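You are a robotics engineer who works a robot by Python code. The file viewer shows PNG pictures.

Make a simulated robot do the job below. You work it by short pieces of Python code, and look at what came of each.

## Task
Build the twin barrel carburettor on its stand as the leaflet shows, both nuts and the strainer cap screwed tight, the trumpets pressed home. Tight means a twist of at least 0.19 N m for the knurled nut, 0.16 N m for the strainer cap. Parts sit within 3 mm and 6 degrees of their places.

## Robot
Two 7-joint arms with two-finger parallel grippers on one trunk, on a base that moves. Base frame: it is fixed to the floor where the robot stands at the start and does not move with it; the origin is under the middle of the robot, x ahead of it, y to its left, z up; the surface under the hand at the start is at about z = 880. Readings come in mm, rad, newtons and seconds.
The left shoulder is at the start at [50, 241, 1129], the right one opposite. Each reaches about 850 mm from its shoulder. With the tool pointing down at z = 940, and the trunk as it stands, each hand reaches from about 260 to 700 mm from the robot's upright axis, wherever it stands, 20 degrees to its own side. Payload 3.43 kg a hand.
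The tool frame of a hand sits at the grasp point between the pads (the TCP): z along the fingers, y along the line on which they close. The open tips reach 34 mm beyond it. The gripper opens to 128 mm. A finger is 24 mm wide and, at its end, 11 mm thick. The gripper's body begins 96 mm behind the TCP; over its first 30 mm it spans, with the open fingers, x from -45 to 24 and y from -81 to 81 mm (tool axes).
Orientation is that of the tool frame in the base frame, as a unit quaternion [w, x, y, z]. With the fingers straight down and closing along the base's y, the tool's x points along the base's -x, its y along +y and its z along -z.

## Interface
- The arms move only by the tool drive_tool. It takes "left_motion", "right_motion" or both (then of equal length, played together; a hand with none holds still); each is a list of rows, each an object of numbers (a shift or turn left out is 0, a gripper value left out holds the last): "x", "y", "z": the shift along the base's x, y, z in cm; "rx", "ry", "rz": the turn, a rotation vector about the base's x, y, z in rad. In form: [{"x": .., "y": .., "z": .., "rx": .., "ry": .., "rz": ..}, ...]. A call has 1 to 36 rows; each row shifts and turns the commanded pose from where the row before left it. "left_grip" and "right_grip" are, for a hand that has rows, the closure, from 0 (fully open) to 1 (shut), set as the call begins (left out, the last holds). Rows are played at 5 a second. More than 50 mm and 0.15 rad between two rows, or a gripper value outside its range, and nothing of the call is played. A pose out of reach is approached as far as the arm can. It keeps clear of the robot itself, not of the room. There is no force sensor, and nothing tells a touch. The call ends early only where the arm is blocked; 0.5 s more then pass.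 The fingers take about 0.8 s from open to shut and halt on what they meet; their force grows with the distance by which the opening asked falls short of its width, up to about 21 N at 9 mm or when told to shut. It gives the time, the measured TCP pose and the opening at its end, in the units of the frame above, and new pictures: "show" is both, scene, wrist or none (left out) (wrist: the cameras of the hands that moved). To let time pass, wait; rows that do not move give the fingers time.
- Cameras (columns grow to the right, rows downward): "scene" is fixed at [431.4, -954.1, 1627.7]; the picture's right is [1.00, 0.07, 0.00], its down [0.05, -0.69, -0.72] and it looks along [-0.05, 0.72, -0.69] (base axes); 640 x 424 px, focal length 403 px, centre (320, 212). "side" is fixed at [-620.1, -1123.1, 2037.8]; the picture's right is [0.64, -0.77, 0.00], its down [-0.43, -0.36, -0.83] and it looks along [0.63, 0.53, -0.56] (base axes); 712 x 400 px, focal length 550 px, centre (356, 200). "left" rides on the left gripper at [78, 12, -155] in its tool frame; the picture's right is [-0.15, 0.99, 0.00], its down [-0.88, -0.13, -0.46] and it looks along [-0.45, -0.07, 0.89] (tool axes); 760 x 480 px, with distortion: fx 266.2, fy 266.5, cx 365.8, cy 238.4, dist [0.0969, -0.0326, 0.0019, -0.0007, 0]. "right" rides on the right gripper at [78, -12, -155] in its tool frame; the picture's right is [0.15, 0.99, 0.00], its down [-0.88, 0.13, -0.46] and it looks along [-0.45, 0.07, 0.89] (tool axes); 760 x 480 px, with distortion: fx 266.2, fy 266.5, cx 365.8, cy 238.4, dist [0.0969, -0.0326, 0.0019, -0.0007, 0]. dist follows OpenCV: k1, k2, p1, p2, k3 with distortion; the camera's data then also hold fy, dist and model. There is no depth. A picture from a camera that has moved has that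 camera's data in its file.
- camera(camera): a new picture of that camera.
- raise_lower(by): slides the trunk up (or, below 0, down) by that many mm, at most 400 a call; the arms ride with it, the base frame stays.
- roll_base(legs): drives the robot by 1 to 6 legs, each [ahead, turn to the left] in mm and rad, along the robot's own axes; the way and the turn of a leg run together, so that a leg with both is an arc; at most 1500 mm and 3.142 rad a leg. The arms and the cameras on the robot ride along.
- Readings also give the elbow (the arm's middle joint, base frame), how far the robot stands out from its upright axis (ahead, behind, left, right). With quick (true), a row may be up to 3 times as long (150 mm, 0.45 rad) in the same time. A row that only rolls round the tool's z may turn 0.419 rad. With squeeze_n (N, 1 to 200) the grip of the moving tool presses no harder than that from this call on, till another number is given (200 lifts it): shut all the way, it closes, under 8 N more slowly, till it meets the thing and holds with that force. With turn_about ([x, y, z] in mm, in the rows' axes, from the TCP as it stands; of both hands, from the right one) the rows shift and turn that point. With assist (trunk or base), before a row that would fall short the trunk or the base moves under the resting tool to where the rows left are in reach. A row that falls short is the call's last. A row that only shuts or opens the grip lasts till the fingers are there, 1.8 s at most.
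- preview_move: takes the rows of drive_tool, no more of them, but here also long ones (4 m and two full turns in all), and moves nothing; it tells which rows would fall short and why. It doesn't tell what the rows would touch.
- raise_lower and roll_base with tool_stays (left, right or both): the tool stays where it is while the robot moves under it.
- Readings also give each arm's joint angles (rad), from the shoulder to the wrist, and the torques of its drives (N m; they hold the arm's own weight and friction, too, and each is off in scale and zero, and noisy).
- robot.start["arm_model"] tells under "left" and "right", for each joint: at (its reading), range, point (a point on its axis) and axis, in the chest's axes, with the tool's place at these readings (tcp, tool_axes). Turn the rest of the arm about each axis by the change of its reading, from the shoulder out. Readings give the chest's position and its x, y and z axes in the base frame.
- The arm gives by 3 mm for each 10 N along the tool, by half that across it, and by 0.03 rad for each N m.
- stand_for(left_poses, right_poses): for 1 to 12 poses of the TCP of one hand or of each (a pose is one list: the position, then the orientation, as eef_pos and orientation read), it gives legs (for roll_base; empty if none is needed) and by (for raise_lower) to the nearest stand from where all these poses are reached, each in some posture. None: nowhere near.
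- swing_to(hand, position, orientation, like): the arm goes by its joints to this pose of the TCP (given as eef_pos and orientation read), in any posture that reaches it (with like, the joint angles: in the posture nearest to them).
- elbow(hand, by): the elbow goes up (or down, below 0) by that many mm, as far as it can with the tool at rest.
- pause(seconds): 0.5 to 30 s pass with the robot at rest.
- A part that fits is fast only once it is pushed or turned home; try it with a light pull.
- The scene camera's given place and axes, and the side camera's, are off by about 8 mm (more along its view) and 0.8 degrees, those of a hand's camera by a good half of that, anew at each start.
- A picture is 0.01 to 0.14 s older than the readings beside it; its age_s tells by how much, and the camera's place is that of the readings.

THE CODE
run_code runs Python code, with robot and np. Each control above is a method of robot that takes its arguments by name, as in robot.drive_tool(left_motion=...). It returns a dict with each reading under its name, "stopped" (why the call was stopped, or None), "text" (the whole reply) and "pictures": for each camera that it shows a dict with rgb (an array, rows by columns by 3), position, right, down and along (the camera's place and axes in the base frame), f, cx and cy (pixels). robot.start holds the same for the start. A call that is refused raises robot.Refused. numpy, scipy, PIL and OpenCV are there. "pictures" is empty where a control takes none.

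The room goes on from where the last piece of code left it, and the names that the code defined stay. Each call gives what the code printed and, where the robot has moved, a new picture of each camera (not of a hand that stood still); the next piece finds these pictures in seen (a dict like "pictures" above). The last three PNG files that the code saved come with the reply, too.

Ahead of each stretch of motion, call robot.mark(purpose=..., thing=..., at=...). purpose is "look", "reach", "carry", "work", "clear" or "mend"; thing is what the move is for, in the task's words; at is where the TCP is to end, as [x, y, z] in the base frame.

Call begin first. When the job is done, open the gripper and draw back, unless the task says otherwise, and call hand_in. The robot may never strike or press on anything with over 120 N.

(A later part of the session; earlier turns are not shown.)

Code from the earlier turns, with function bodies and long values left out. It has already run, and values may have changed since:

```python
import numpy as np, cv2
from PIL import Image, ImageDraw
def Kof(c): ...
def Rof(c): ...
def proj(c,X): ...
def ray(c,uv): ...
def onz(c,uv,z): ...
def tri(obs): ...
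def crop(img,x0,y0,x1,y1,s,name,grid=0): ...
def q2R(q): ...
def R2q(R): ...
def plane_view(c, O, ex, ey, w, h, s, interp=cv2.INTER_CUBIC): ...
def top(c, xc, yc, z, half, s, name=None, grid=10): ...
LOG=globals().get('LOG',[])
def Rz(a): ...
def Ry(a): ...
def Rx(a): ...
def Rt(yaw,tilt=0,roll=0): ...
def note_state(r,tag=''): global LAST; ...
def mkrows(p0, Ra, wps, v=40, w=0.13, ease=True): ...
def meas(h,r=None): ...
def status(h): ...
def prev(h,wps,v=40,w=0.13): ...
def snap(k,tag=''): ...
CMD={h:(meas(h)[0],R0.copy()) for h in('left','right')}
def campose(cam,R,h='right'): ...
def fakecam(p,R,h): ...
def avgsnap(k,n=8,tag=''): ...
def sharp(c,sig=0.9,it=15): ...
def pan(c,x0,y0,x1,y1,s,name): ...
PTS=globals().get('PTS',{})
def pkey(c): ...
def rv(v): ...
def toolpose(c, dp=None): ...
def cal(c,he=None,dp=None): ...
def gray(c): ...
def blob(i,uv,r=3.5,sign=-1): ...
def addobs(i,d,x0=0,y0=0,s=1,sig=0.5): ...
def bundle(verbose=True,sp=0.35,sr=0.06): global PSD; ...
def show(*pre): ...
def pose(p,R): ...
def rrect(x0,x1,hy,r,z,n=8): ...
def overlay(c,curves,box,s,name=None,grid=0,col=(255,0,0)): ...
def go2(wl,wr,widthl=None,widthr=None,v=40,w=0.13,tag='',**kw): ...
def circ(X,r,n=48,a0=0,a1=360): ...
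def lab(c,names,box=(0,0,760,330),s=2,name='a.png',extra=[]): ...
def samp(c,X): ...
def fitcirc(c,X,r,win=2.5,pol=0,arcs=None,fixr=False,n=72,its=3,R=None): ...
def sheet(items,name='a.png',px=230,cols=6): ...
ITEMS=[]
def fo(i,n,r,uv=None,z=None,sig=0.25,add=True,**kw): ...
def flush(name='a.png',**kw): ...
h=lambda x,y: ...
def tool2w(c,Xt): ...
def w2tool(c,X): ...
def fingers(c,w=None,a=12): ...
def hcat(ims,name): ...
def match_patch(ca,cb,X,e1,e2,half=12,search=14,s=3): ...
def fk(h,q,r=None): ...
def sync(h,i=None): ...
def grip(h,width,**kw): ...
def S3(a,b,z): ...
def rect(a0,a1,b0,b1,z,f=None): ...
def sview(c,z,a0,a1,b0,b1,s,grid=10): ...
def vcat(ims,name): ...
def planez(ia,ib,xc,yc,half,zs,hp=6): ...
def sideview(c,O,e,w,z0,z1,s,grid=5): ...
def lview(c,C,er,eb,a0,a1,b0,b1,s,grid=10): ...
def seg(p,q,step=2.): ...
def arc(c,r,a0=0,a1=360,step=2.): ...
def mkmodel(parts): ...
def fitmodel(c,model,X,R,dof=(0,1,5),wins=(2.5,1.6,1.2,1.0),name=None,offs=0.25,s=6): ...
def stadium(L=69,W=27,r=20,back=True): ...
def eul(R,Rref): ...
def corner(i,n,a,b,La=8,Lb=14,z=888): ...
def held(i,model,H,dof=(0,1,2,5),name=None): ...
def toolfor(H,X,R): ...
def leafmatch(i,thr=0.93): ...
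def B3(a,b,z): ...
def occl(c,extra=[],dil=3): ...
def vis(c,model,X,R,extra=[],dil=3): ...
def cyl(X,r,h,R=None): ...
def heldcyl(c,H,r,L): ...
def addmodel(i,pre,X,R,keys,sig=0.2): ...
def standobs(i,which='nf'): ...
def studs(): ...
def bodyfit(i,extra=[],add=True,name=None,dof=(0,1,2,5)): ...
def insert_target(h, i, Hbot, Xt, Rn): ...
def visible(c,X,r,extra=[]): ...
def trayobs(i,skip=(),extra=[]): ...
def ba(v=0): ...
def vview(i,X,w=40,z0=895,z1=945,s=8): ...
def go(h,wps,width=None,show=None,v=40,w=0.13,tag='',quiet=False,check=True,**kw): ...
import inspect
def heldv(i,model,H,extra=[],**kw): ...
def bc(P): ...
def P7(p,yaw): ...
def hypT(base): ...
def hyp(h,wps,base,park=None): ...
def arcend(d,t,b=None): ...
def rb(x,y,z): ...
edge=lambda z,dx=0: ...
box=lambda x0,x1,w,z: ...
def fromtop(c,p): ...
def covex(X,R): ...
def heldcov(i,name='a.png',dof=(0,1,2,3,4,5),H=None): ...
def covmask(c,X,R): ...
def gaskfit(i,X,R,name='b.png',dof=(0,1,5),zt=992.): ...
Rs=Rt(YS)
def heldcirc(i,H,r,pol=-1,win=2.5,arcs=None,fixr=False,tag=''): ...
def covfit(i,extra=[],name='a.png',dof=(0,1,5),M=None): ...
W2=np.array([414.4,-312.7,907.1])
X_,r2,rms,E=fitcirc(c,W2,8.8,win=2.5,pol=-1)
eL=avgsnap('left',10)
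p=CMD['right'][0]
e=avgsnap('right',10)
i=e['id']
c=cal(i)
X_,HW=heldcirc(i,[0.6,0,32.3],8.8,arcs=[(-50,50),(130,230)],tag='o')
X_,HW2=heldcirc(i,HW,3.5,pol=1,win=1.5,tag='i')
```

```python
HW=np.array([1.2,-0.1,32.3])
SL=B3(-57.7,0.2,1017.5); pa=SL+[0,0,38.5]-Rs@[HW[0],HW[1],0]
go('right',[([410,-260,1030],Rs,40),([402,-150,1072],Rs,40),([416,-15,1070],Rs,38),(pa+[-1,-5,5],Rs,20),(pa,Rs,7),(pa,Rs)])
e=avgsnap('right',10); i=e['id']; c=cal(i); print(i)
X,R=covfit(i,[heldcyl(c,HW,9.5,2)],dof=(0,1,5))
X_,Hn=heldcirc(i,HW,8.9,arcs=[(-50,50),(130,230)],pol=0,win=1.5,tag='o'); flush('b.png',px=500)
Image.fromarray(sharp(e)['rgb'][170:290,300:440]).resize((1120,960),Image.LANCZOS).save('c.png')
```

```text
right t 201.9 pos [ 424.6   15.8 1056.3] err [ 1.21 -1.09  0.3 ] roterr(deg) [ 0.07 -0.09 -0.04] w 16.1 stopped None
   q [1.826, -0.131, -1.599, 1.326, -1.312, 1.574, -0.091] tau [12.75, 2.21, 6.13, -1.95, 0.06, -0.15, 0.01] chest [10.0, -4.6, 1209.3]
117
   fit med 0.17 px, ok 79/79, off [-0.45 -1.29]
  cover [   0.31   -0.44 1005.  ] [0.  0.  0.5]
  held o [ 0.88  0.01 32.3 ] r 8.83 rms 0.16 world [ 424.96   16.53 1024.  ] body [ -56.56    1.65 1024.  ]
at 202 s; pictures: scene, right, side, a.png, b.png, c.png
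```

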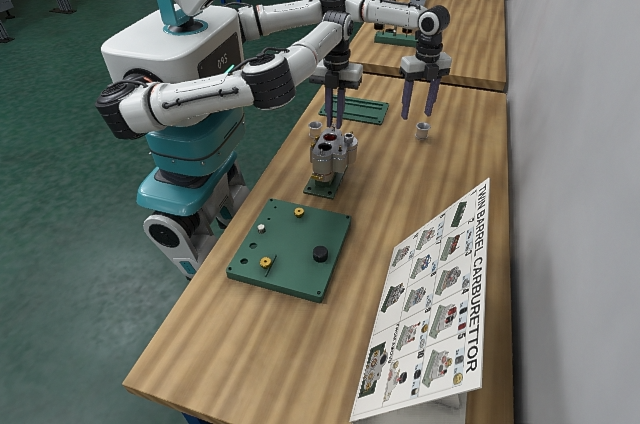

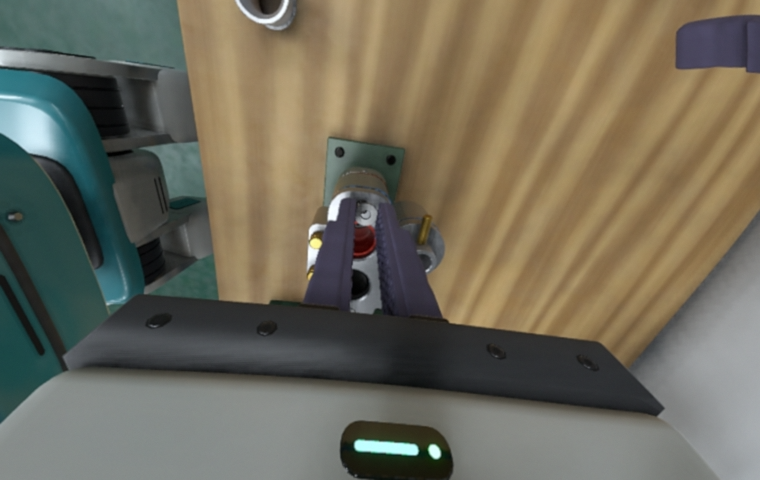

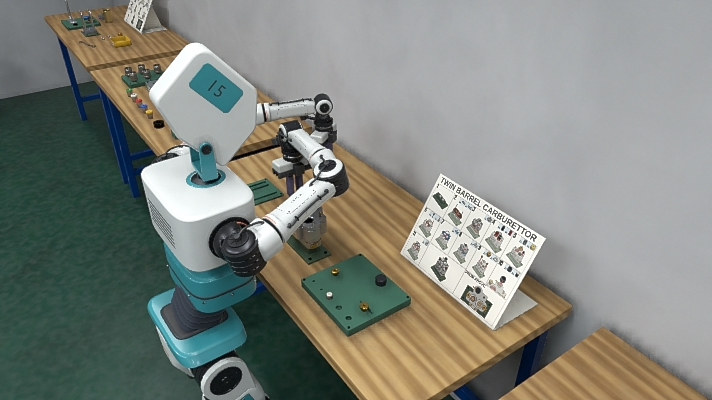

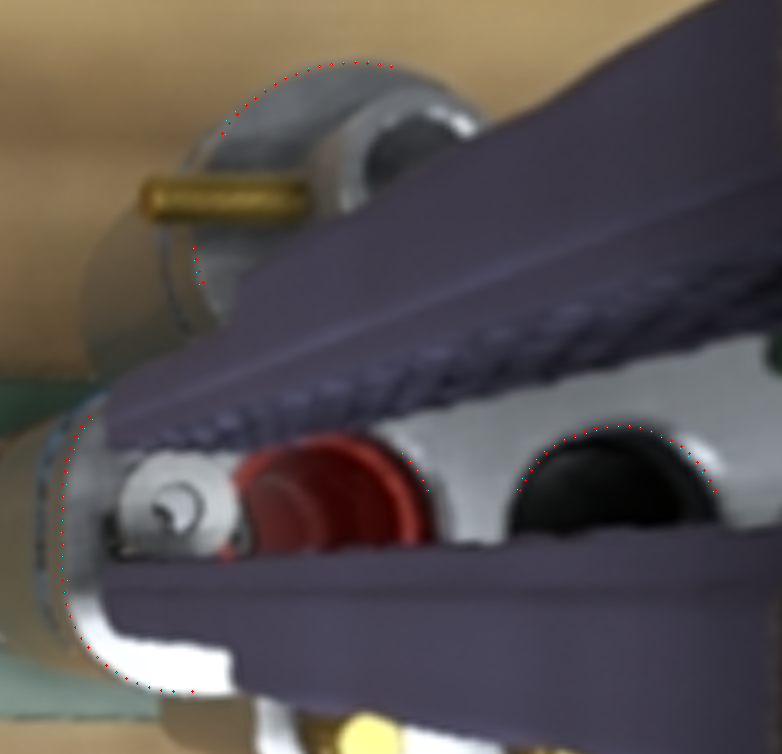

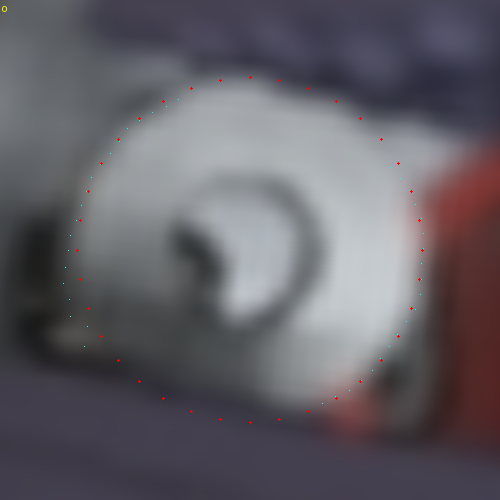

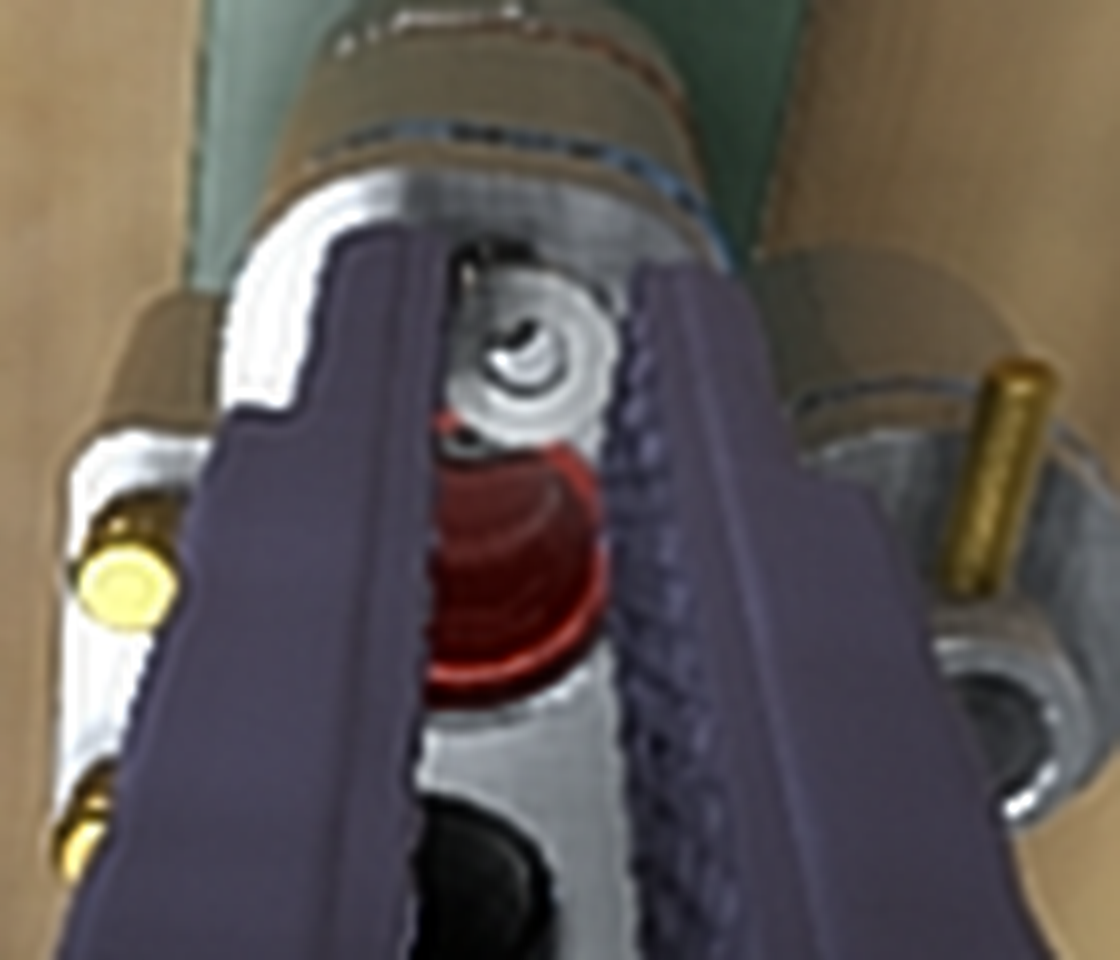

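```python
p=CMD['right'][0]+[-1.6,1.3,-2]
go('right',[(p,None),(p,None)])
e=avgsnap('right',10); i=e['id']; c=cal(i); print(i)
X,R=covfit(i,[heldcyl(c,HW,9.5,2)],dof=(0,1,5),name=None); print(bc(X+R@[-58,0,0]))
X_,Hn=heldcirc(i,HW,8.9,arcs=[(-50,50),(130,230)],pol=0,win=1.5,tag='o'); flush('b.png',px=500)
```

```text
right t 202.4 pos [ 423.2   17.5 1055.4] err [ 1.41 -0.69  1.4 ] roterr(deg) [-0.11 -0.23  0.21] w 16.1 stopped None
   q [1.824, -0.131, -1.599, 1.335, -1.314, 1.571, -0.082] tau [13.44, 1.85, 6.21, -2.11, 0.15, -0.07, 0.0] chest [10.0, -4.5, 1209.3]
118
   fit med 0.16 px, ok 70/70, off [-0.45 -1.28]
  cover [  -0.77    0.07 1005.  ] [0.   0.   0.65]
[ -58.77   -0.84 1005.  ]
  held o [ 0.89 -0.91 32.3 ] r 9.24 rms 0.18 world [ 422.58   18.57 1023.1 ] body [ -57.93   -1.17 1023.1 ]
at 202 s; pictures: scene, side, b.png
```

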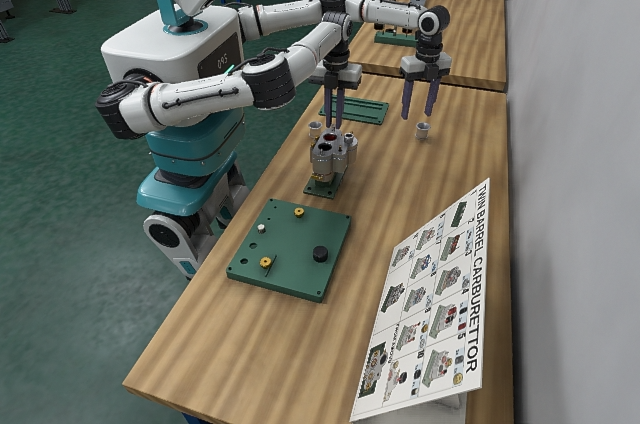

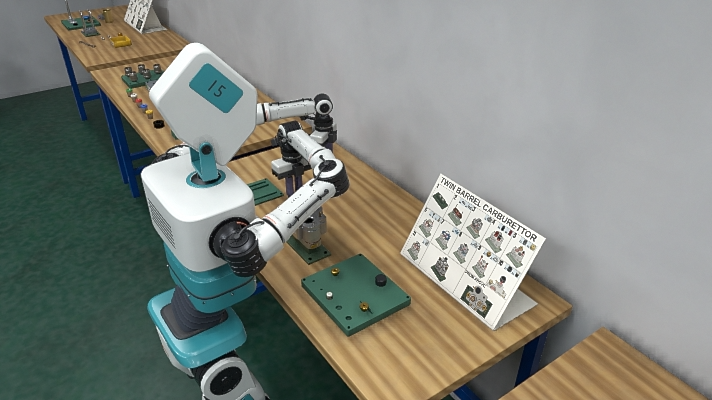

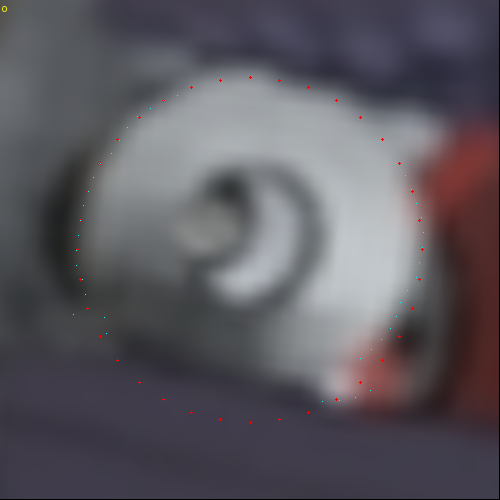

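```python
p=CMD['right'][0]+[0,0.2,0]
go('right',[(p+[0,0,-2],None,3),(p+[0,0,-8],None,3),(p+[0,0,-14.5],None,4),(p+[0,0,-14.5],None)])
e=avgsnap('right',8); i=e['id']; c=cal(i); print(i)
Image.fromarray(sharp(e)['rgb'][170:270,310:430]).resize((840,700),Image.LANCZOS).save('c.png')
```

```text
right t 203.7 pos [ 423.3   18.6 1040.6] err [1.51 0.21 1.1 ] roterr(deg) [ 0.05 -0.25 -0.04] w 16.1 stopped None
   q [1.803, -0.129, -1.618, 1.353, -1.333, 1.545, -0.072] tau [12.22, 1.4, 5.77, -0.78, 0.59, 0.24, 0.01] chest [10.3, -4.4, 1209.3]
119
at 204 s; pictures: scene, right, side, c.png
```

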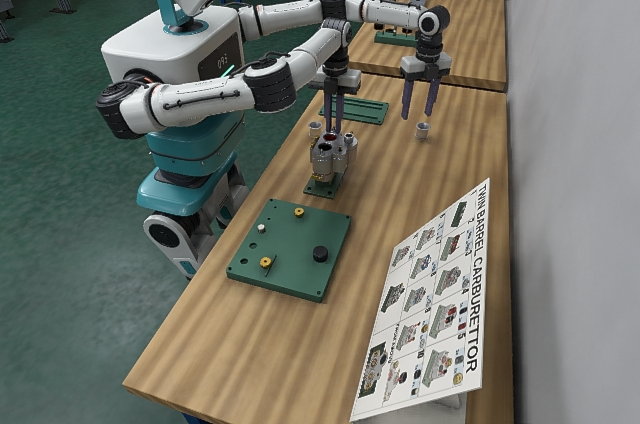

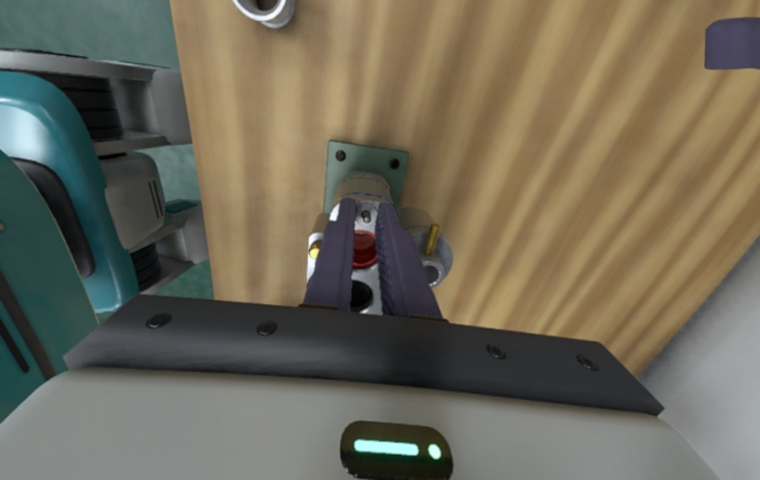

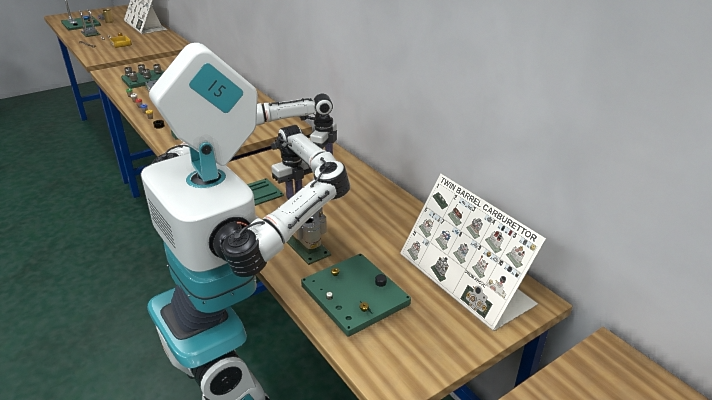

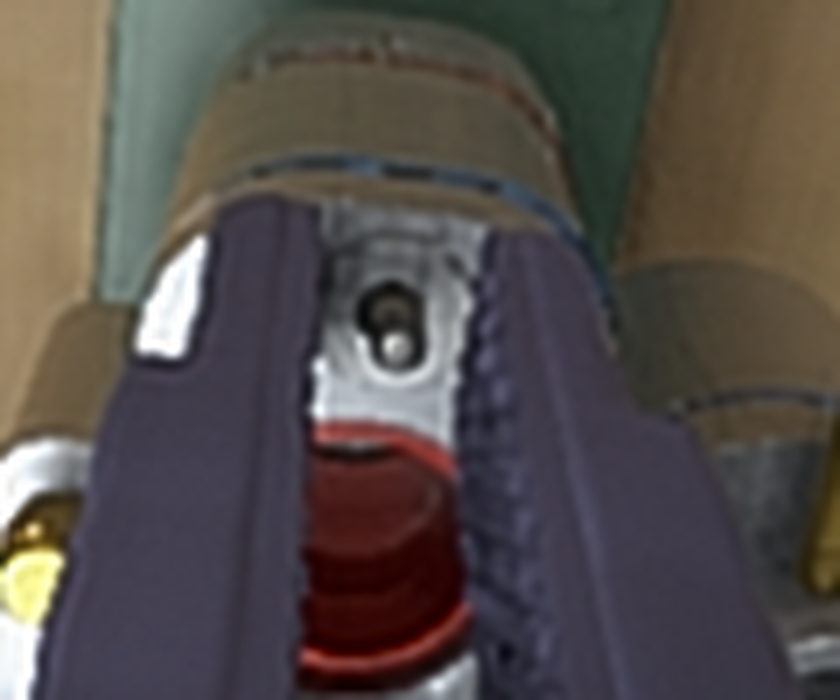

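```python
robot.mark(purpose='clear',thing='washer',at=[422.,18.,1068.])
grip('right',36,squeeze_n=200)
p=CMD['right'][0]
go('right',[(p+[0,0,28],None,28)],quiet=True)
eL=avgsnap('left',10); print(eL['id']); overlay(sharp(eL),[],(8,240,168,390),5,'c.png',10)
ims=[]
for i in range(len(LOG)):
    if LOG[i]['name']!='right' or 'f32' not in LOG[i]: continue
    c=cal(i)
    for n in('nut1','nut2'):
        P=PTS[n]-[0,0,8]; d=P-c['position']; ang=np.degrees(np.arctan2(np.hypot(d[0],d[1]),-d[2])); uv=proj(c,P)[0]
        if d@c['along']>0 and 25<uv[0]<735 and 25<uv[1]<400 and occl(c)[int(uv[1]),int(uv[0])]==0 and ang>30: ims.append((ang,i,n,np.linalg.norm(d)))
print(sorted(ims,reverse=True)[:12]); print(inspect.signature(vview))
```

```text
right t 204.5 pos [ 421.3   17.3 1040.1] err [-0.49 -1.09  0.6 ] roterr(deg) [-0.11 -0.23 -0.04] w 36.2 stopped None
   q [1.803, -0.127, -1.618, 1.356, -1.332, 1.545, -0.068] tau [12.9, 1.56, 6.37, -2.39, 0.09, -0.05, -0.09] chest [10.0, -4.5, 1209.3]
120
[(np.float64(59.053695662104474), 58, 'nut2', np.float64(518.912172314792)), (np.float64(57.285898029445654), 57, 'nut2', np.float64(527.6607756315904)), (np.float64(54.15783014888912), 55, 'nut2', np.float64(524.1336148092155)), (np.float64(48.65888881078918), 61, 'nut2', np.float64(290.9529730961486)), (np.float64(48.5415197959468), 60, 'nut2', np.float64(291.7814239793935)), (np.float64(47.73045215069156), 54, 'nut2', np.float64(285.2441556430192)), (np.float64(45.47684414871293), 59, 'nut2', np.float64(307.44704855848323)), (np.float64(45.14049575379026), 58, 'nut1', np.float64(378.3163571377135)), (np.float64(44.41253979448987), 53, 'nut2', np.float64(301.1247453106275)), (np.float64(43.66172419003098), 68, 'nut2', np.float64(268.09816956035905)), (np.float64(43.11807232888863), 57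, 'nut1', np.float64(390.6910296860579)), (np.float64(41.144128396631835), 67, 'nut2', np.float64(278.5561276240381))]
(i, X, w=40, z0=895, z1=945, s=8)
at 205 s; pictures: scene, right, side, c.png
```

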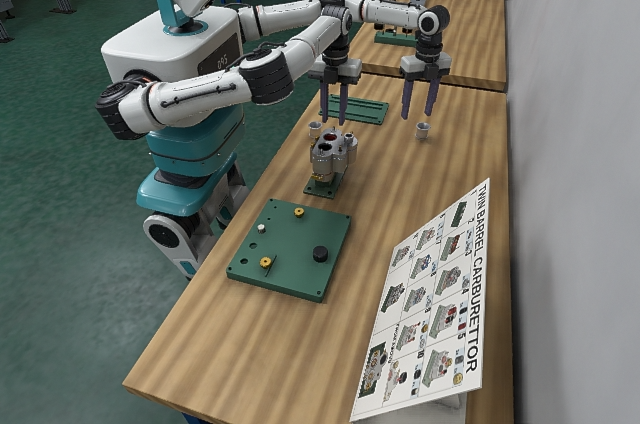

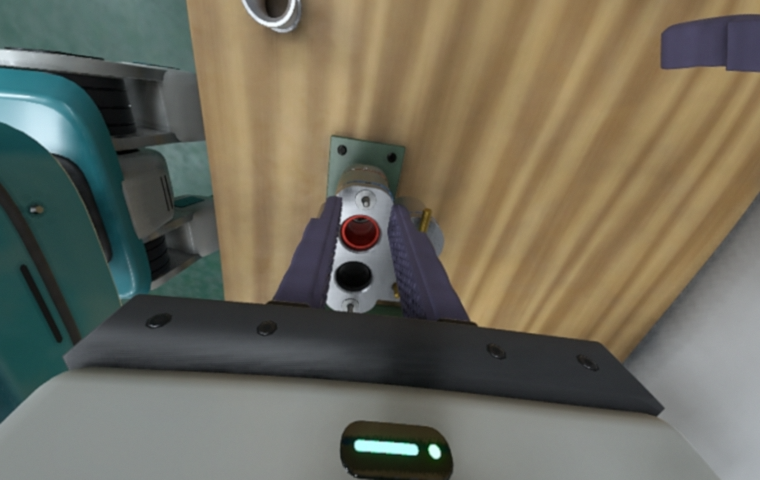

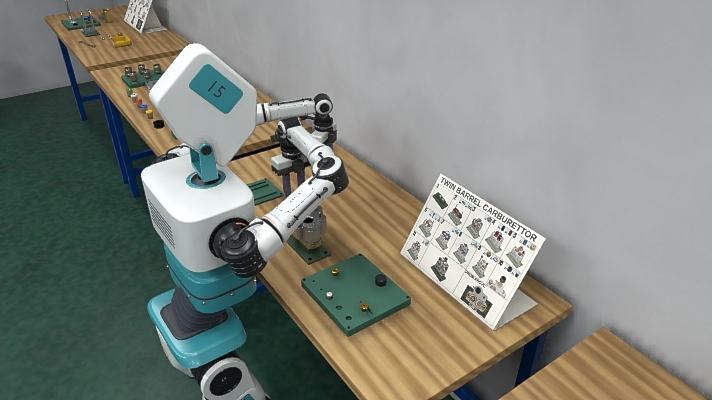

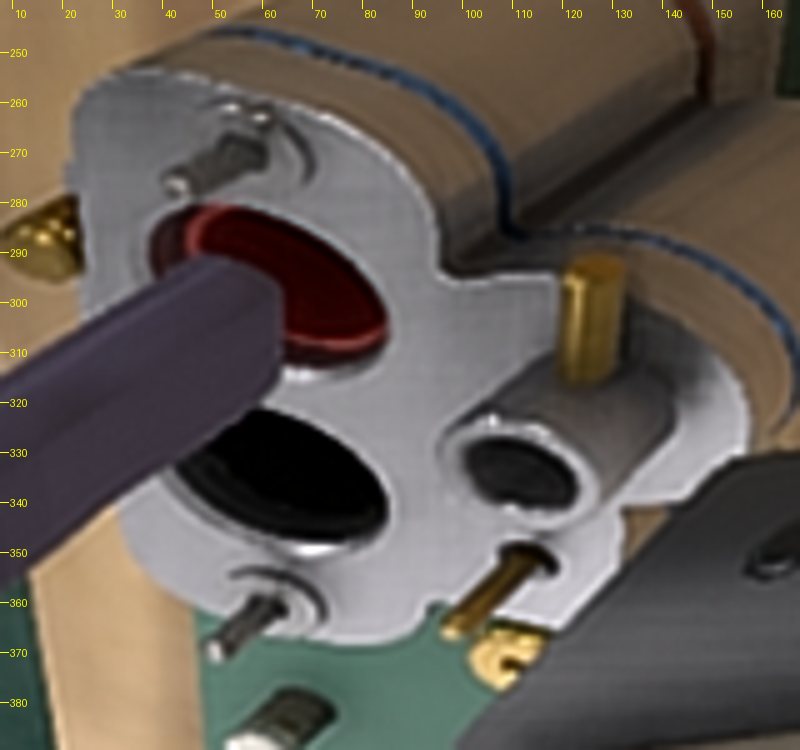

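```python
L=[vview(i,PTS[n],w=44,z0=890,z1=945,s=9) for i,n in((61,'nut2'),(68,'nut2'),(58,'nut2'),(114,'nut1'))]
L2=[vview(i,PTS[n],w=44,z0=890,z1=945,s=9) for i,n in((114,'str'),(116,'str'),(108,'str'),(114,'cap'))]
vcat([hcat(L),hcat(L2)]).save('a.png')
for n in('nut1','nut2','str','cap'): print(n,PTS[n],PSD.get(n))
```

```text
Traceback (most recent call last):
  File "code129", line 3, in <module>
    vcat([hcat(L),hcat(L2)]).save('a.png')
          ~~~~^^^
TypeError: hcat() missing 1 required positional argument: 'name'
at 205 s; pictures: none, as the robot has not moved
```

```python
hcat(L,'a.png'); hcat(L2,'b.png')
for n in('nut1','nut2','str','cap'): print(n,PTS[n],PSD.get(n))
```

```text
nut1 [ 345.14 -230.15  923.75] [0.21 0.23 0.55]
nut2 [ 284.24 -396.67  923.76] [0.26 0.33 0.55]
str [ 256.68 -286.96  919.84] [0.22 0.25 0.53]
cap [ 405.37 -361.97  927.38] [0.31 0.3  0.73]
at 205 s; pictures: a.png, b.png
```

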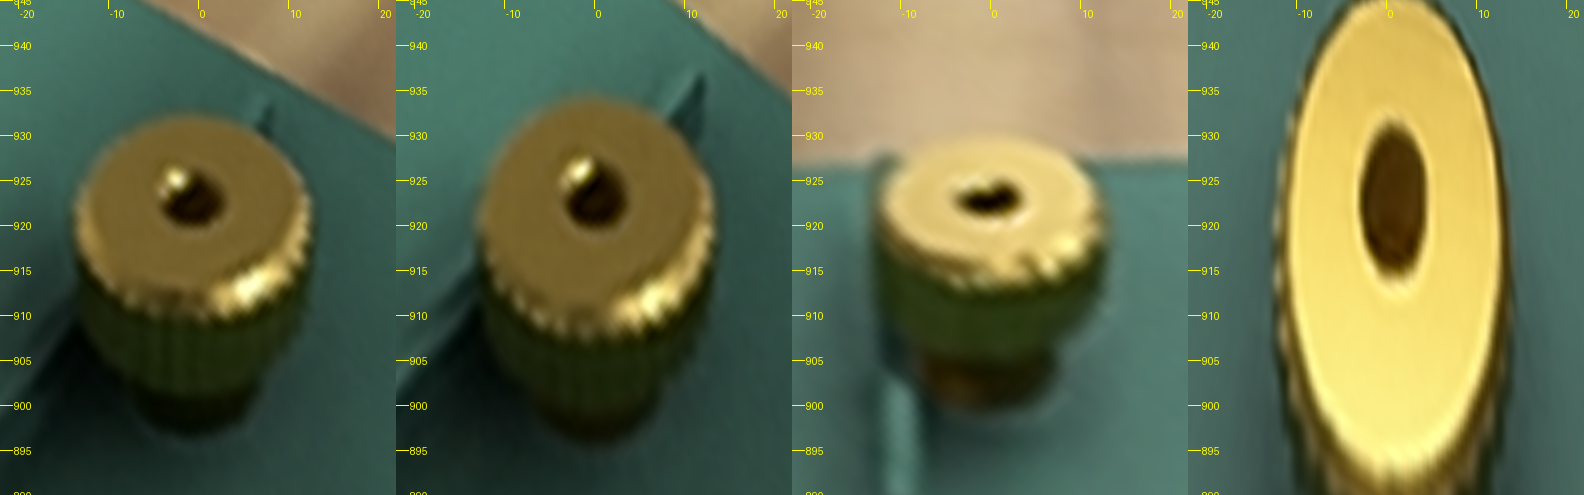

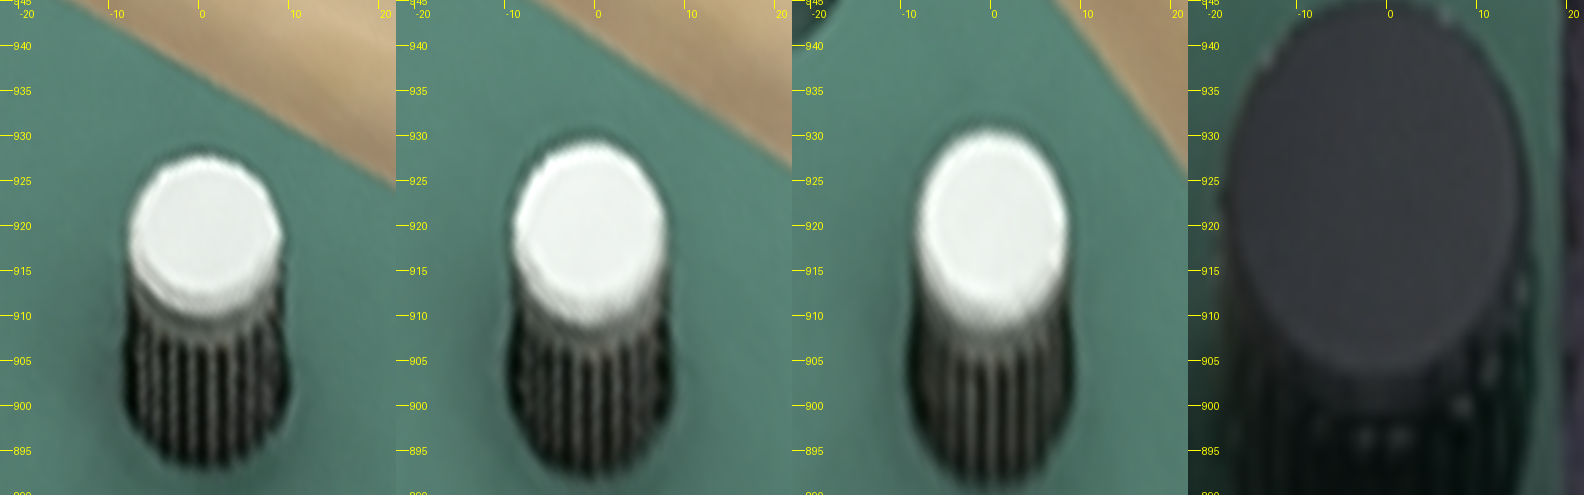

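```python
robot.mark(purpose='reach',thing='knurled nut',at=[345.1,-230.,944.])
N1=np.array([345.1,-230.0,923.7]); Rn=Rt(-25)
go('right',[([392,-110,1070],Rt(-72),40),([360,-195,1025],Rt(-45),38),([N1[0],N1[1],980],Rn,28),([N1[0],N1[1],964],Rn,10),([N1[0],N1[1],964],Rn)],width=40)
e=avgsnap('right',8); i=e['id']; c=cal(i)
X_,r2,rms,E=fitcirc(c,N1,11.7,win=2.5,pol=-1); print(i,X_,r2,w2tool(c,X_)); ITEMS.append((c,X_,r2,E,'o'))
X2,r3,rms,E=fitcirc(c,X_,3.7,win=1.5,pol=1); print(X2,r3,w2tool(c,X2)); ITEMS.append((c,X2,r3,E,'i')); flush('b.png',px=400)
```

```text
right t 208.4 pos [ 344.  -231.6  965.6] err [-1.1 -1.6  1.6] roterr(deg) [ 0.2  -0.16 -0.07] w 40.2 stopped None
   q [1.599, 0.737, -1.639, 2.091, -1.578, 1.515, -1.58] tau [11.33, -0.35, 6.12, -0.35, 0.09, -0.1, 0.0] chest [10.8, -3.9, 1210.1]
121 [ 344.44 -229.14  923.7 ] 13.145386864812766 [[ 0.63  1.76 41.93]]
[ 345.38 -229.21  923.7 ] 3.968942975187728 [[-0.24  2.11 41.94]]
at 208 s; pictures: scene, right, side, b.png
```

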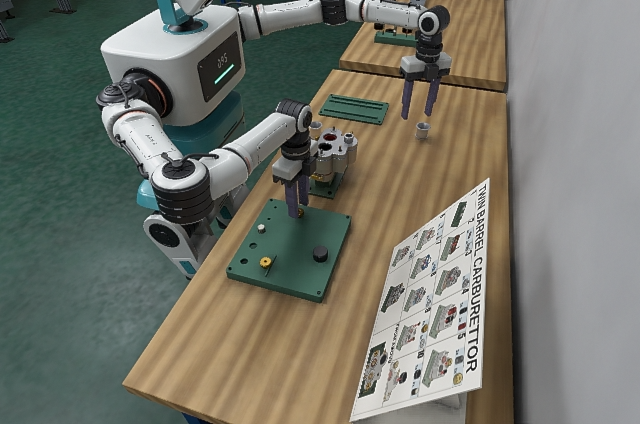

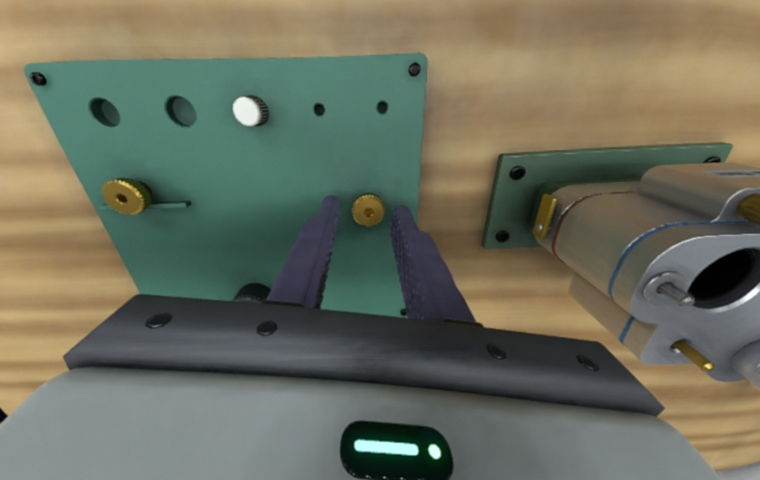

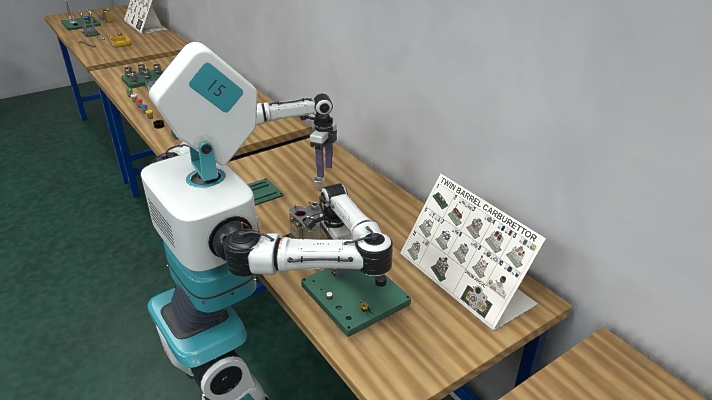

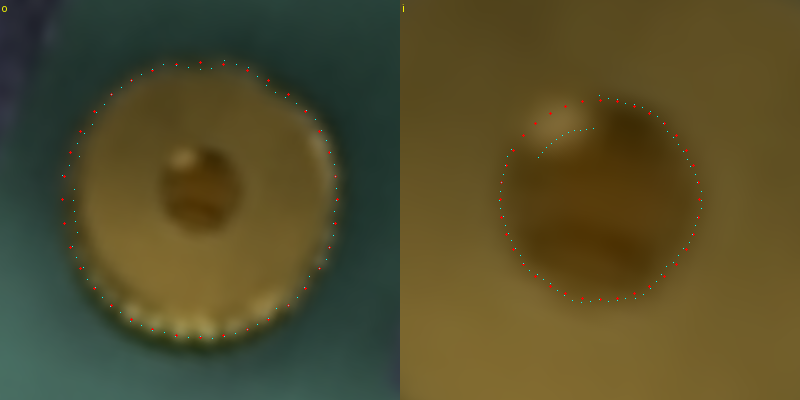

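```python
p=CMD['right'][0]+[0.7,1.3,0]
go('right',[([p[0],p[1],944.3],None,10),([p[0],p[1],944.3],None)])
e=avgsnap('right',6); i=e['id']; c=cal(i)
X2,r3,rms,E=fitcirc(c,X2,3.9,win=2,pol=1); H=w2tool(c,X2)[0]; print(X2,r3,H)
if abs(H[0])>1.0 or abs(H[1])>2.0: raise RuntimeError('off')
grip('right',0)
robot.mark(purpose='carry',thing='knurled nut',at=[float(x) for x in B3(58,0,1052)])
p=CMD['right'][0]
go('right',[(p+[0,0,8],None,8),(p+[0,0,36],None,28)])
e=avgsnap('right',10); i=e['id']; c=cal(i)
X_,HN=heldcirc(i,[H[0],0,H[2]],3.9,pol=1,win=2,tag='i'); X_,HN2=heldcirc(i,HN,11.7,arcs=[(-45,45),(135,225)],pol=0,win=1.5,tag='o'); flush('b.png',px=400)
```

```text
right t 209.2 pos [ 344.6 -230.   944.6] err [-1.2 -1.3  0.3] roterr(deg) [ 0.09 -0.14 -0.07] w 40.2 stopped None
   q [1.559, 0.724, -1.663, 2.084, -1.628, 1.485, -1.571] tau [11.5, 0.14, 6.12, 0.12, 0.09, -0.14, 0.0] chest [10.8, -3.9, 1210.1]
[ 344.68 -230.22  923.7 ] 3.369684291548359 [-0.15 -0.5  20.89]
right t 210.0 pos [ 344.2 -229.8  944.3] err [-1.6 -1.1  0. ] roterr(deg) [ 0.09 -0.14 -0.07] w 23.7 stopped None
   q [1.56, 0.724, -1.663, 2.084, -1.627, 1.487, -1.571] tau [11.37, 0.07, 6.08, -0.33, 0.11, -0.12, -0.03] chest [10.9, -3.9, 1210.1]
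right t 210.9 pos [ 346.  -229.   981.3] err [ 0.2 -0.3  1. ] roterr(deg) [ 0.17 -0.27 -0.07] w 23.7 stopped None
   q [1.663, 0.726, -1.632, 2.086, -1.511, 1.534, -1.578] tau [11.27, 0.57, 6.27, -1.33, 0.2, 0.05, -0.07] chest [10.6, -4.8, 1204.7]
  held i [-0.09 -0.17 20.89] r 3.23 rms 0.11 world [ 346.1  -229.13  960.4 ] body [201.09 -12.07 960.4 ]
  held o [ 0.3  -1.16 20.89] r 12.58 rms 0.28 world [ 345.33 -229.86  960.4 ] body [201.99 -12.62 960.4 ]
at 211 s; pictures: scene, right, side, b.png
```

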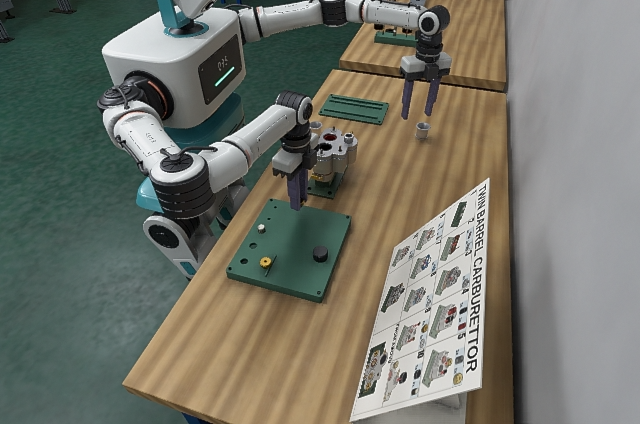

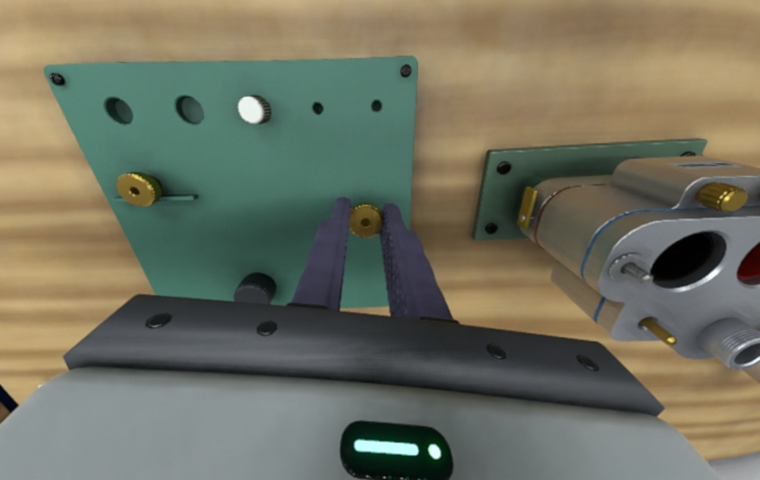

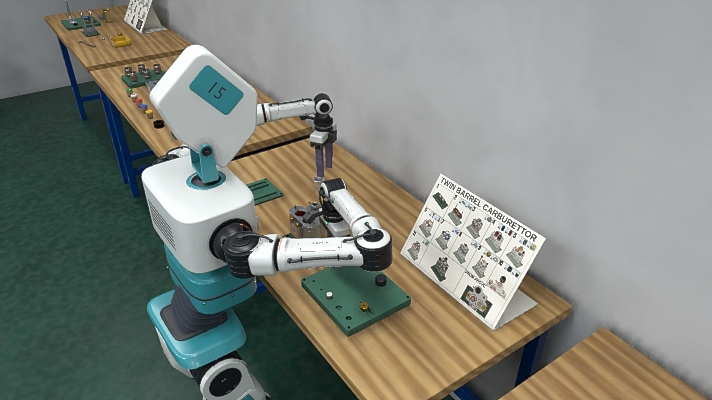

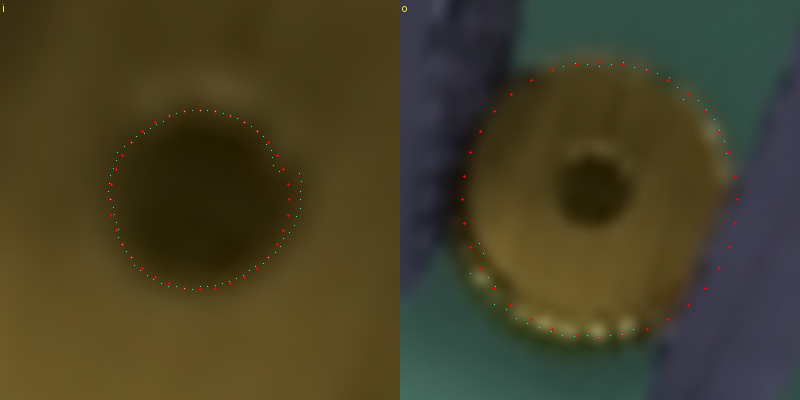

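```python
HN=np.array([-0.35,-0.1,20.7])
SR=B3(58.2,0.1,1017.5); YA=52; Ra=Rt(YA); pa=SR+[0,0,43]-Ra@[HN[0],HN[1],0]
go('right',[([358,-200,1035],Rt(0),30),([382,-130,1070],Rt(35),25),(pa+[-1,-5,5],Ra,18),(pa,Ra,7),(pa,Ra)],w=0.145)
e=avgsnap('right',10); i=e['id']; c=cal(i); print(i,LAST.get("right joints allow a turn about the tool's z of"))
X,R=covfit(i,[heldcyl(c,HN,13.5,18)],dof=(0,1,5)); print(bc(X+R@[58,0,0]))
pt,Rt_=toolpose(e); print('nut axis',bc(pt+Rt_@[HN[0],HN[1],38.9]))
eL=avgsnap('left',10); cl=cal(eL['id']); overlay(sharp(eL),[],(0,300,130,420),8,'c.png',10)
```

```text
right t 214.0 pos [ 393.6  -93.4 1061.4] err [-0.59  0.92  0.9 ] roterr(deg) [-0.05  0.1  -0.05] w 23.7 stopped None
   q [1.73, 0.239, -1.464, 1.717, -1.395, 1.691, -2.779] tau [13.15, 0.89, 6.56, -1.58, 0.04, -0.08, 0.04] chest [11.0, -4.8, 1207.7]
124 [6.283, -0.175]
   fit med 0.10 px, ok 59/59, off [ 0.59 -0.06]
  cover [   0.73    0.02 1005.  ] [0.   0.   1.17]
[  58.72    1.46 1005.  ]
nut axis [  57.48   -0.58 1022.5 ]
at 214 s; pictures: scene, right, side, a.png, c.png
```

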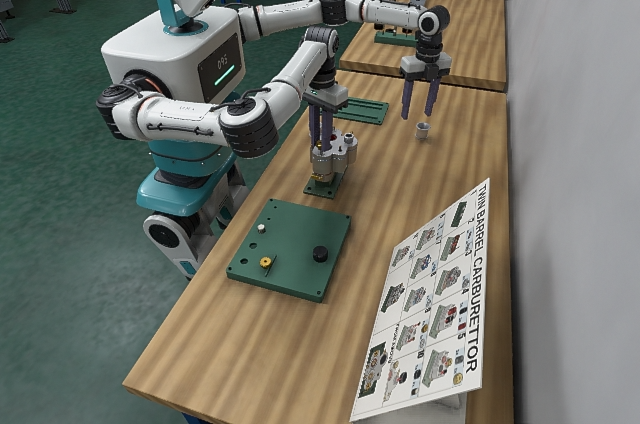

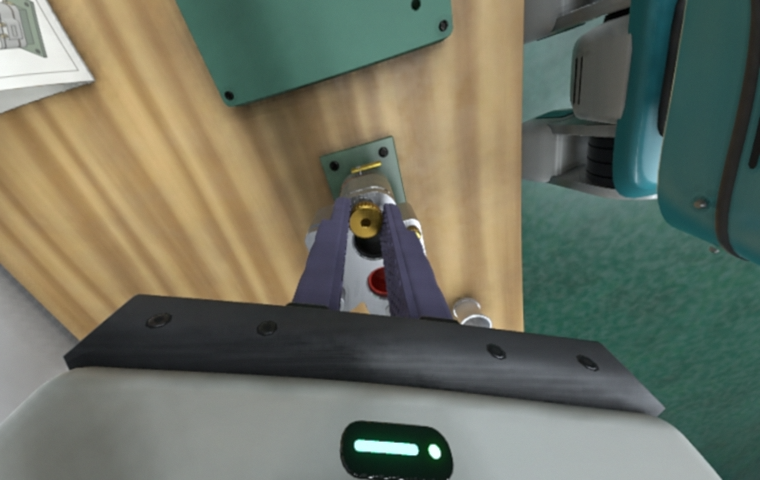

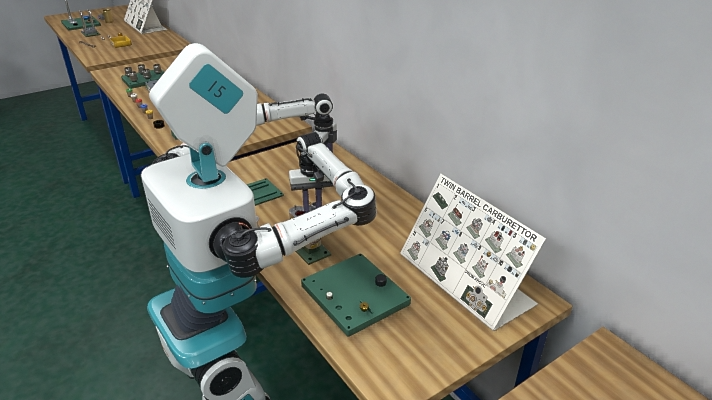

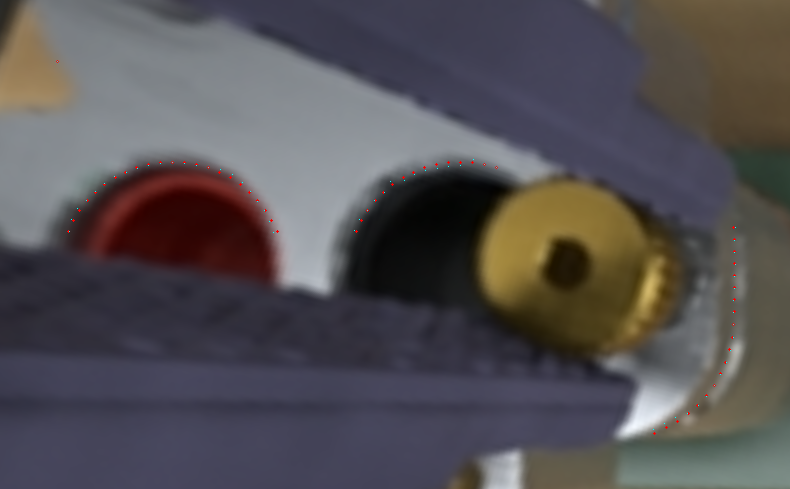

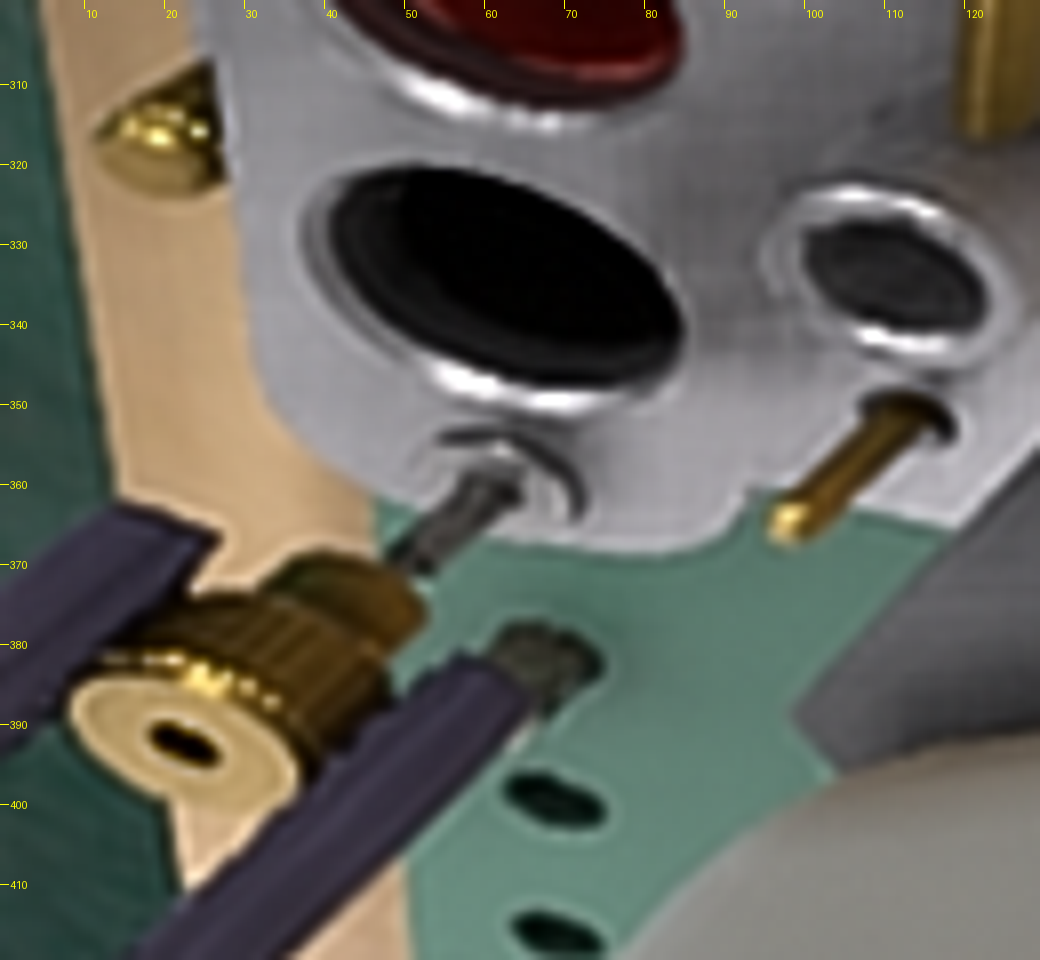

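```python
X,R=covfit(124,[heldcyl(cal(124),HN,13.5,18)],dof=(0,1),name=None); print(bc(X+R@[58,0,0]))
c=cal(124)
for n in [k for k in PTS if k.startswith('S_')]:
    uv=proj(c,PTS[n])[0]
    if n in('S_nr','S_fr'):
        X_,r2,rms,E=fitcirc(c,PTS[n],5.6,win=2.5,pol=1); print(n,X_-PTS[n],r2,bc(X_)[:2]-bc(PTS[n])[:2])
def lat(cl,uv,P):
    # lateral offset (mm) of the ray from the vertical through P, and the height where it passes
    d=ray(cl,uv)[0]; o=cl['position']; dh=d[:2]/np.linalg.norm(d[:2]); n=np.array([-dh[1],dh[0]]); t=((np.array(P)[:2]-o[:2])@dh)/np.linalg.norm(d[:2]); Q=o+d*t
    return round(float((Q[:2]-np.array(P)[:2])@n),2),round(float(Q[2]),2),np.round(n,2)
cl=cal(125); c0=cal(120)
ut=blob(120,[8+215/5-.5,240+650/5-.5],2.2,1); print('stud tip',ut,lat(c0,ut,SR))
ut2=blob(115,[8+303/7-.5,240+908/7-.5],2.2,1); print('stud tip',ut2,lat(cal(115),ut2,SR))
un=blob(125,[186/8-.5,300+745/8-.5],5.5,-1); print('nut hole',un,lat(cl,un,SR))
for k in(115,120,125):
    u=blob(k,[98,364],2.5,1); print('rod',k,u,lat(cal(k),u,B3(29,44,1019)),LOG[k]['tp'])
```

```text
fit med 0.18 px, ok 59/59, off [ 0.75 -0.06]
  cover [   0.42   -0.24 1005.  ] [0. 0. 0.]
[  58.41    0.02 1005.  ]
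S_fr [0.73 0.98 0.  ] 5.575585777709306 [-1.13  0.46]
S_nr [0.68 1.15 0.  ] 5.631091477510033 [-1.29  0.37]
stud tip [ 50.38 370.29] (-0.33, 1017.1, array([ 0.73, -0.68]))
stud tip [ 50.05 370.22] (-0.74, 1017.01, array([ 0.73, -0.68]))
nut hole [ 22.51 392.66] (-1.77, 1040.55, array([ 0.73, -0.68]))
rod 115 [ 98.06 364.  ] (-2.56, 1019.08, array([ 0.78, -0.63])) [ 664.7  108.9 1040.3]
rod 120 [ 97.53 366.36] (-1.23, 1021.08, array([ 0.78, -0.62])) [ 664.8  108.8 1040.4]
rod 125 [ 97.59 364.81] (-2.26, 1019.71, array([ 0.78, -0.63])) [ 664.8  108.9 1040.2]
at 214 s; pictures: none, as the robot has not moved
```

```python
def tq(h='right',n=6):
    v=[robot.camera(camera='side') for _ in range(1)]
    return v[0].keys()
p=CMD['right'][0]+[0.55,-0.55,0]
go('right',[(p+[0,0,-3],None,3),(p+[0,0,-9],None,2),(p+[0,0,-9],None)])
def nutview(P,name='c.png',n=8,uv0=None):
    eL=avgsnap('left',n); cl=cal(eL['id']); u=proj(cl,P)[0]; x0=int(max(u[0]-60,0)); y0=int(u[1]-55)
    overlay(sharp(eL),[],(x0,y0,x0+120,y0+110),7,name,10); return eL['id']
j=nutview(SR); cl=cal(j)
pt,Rt_=meas('right'); un=blob(j,proj(cl,pt+Rt_@HN)[0],5.5,-1); print(j,'nut hole',un,lat(cl,un,SR))
```

```text
right t 215.4 pos [ 395.   -92.4 1053.3] err [0.26 2.47 1.8 ] roterr(deg) [ 0.41 -0.06  0.31] w 23.7 stopped None
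   q [1.712, 0.246, -1.473, 1.726, -1.412, 1.674, -2.789] tau [12.71, 1.73, 5.37, -1.62, -0.01, 0.97, -0.01] chest [11.4, -4.4, 1207.5]
126 nut hole [ 34.62 384.78] (0.3, 1030.66, array([ 0.74, -0.68]))
at 215 s; pictures: scene, right, side, c.png
```

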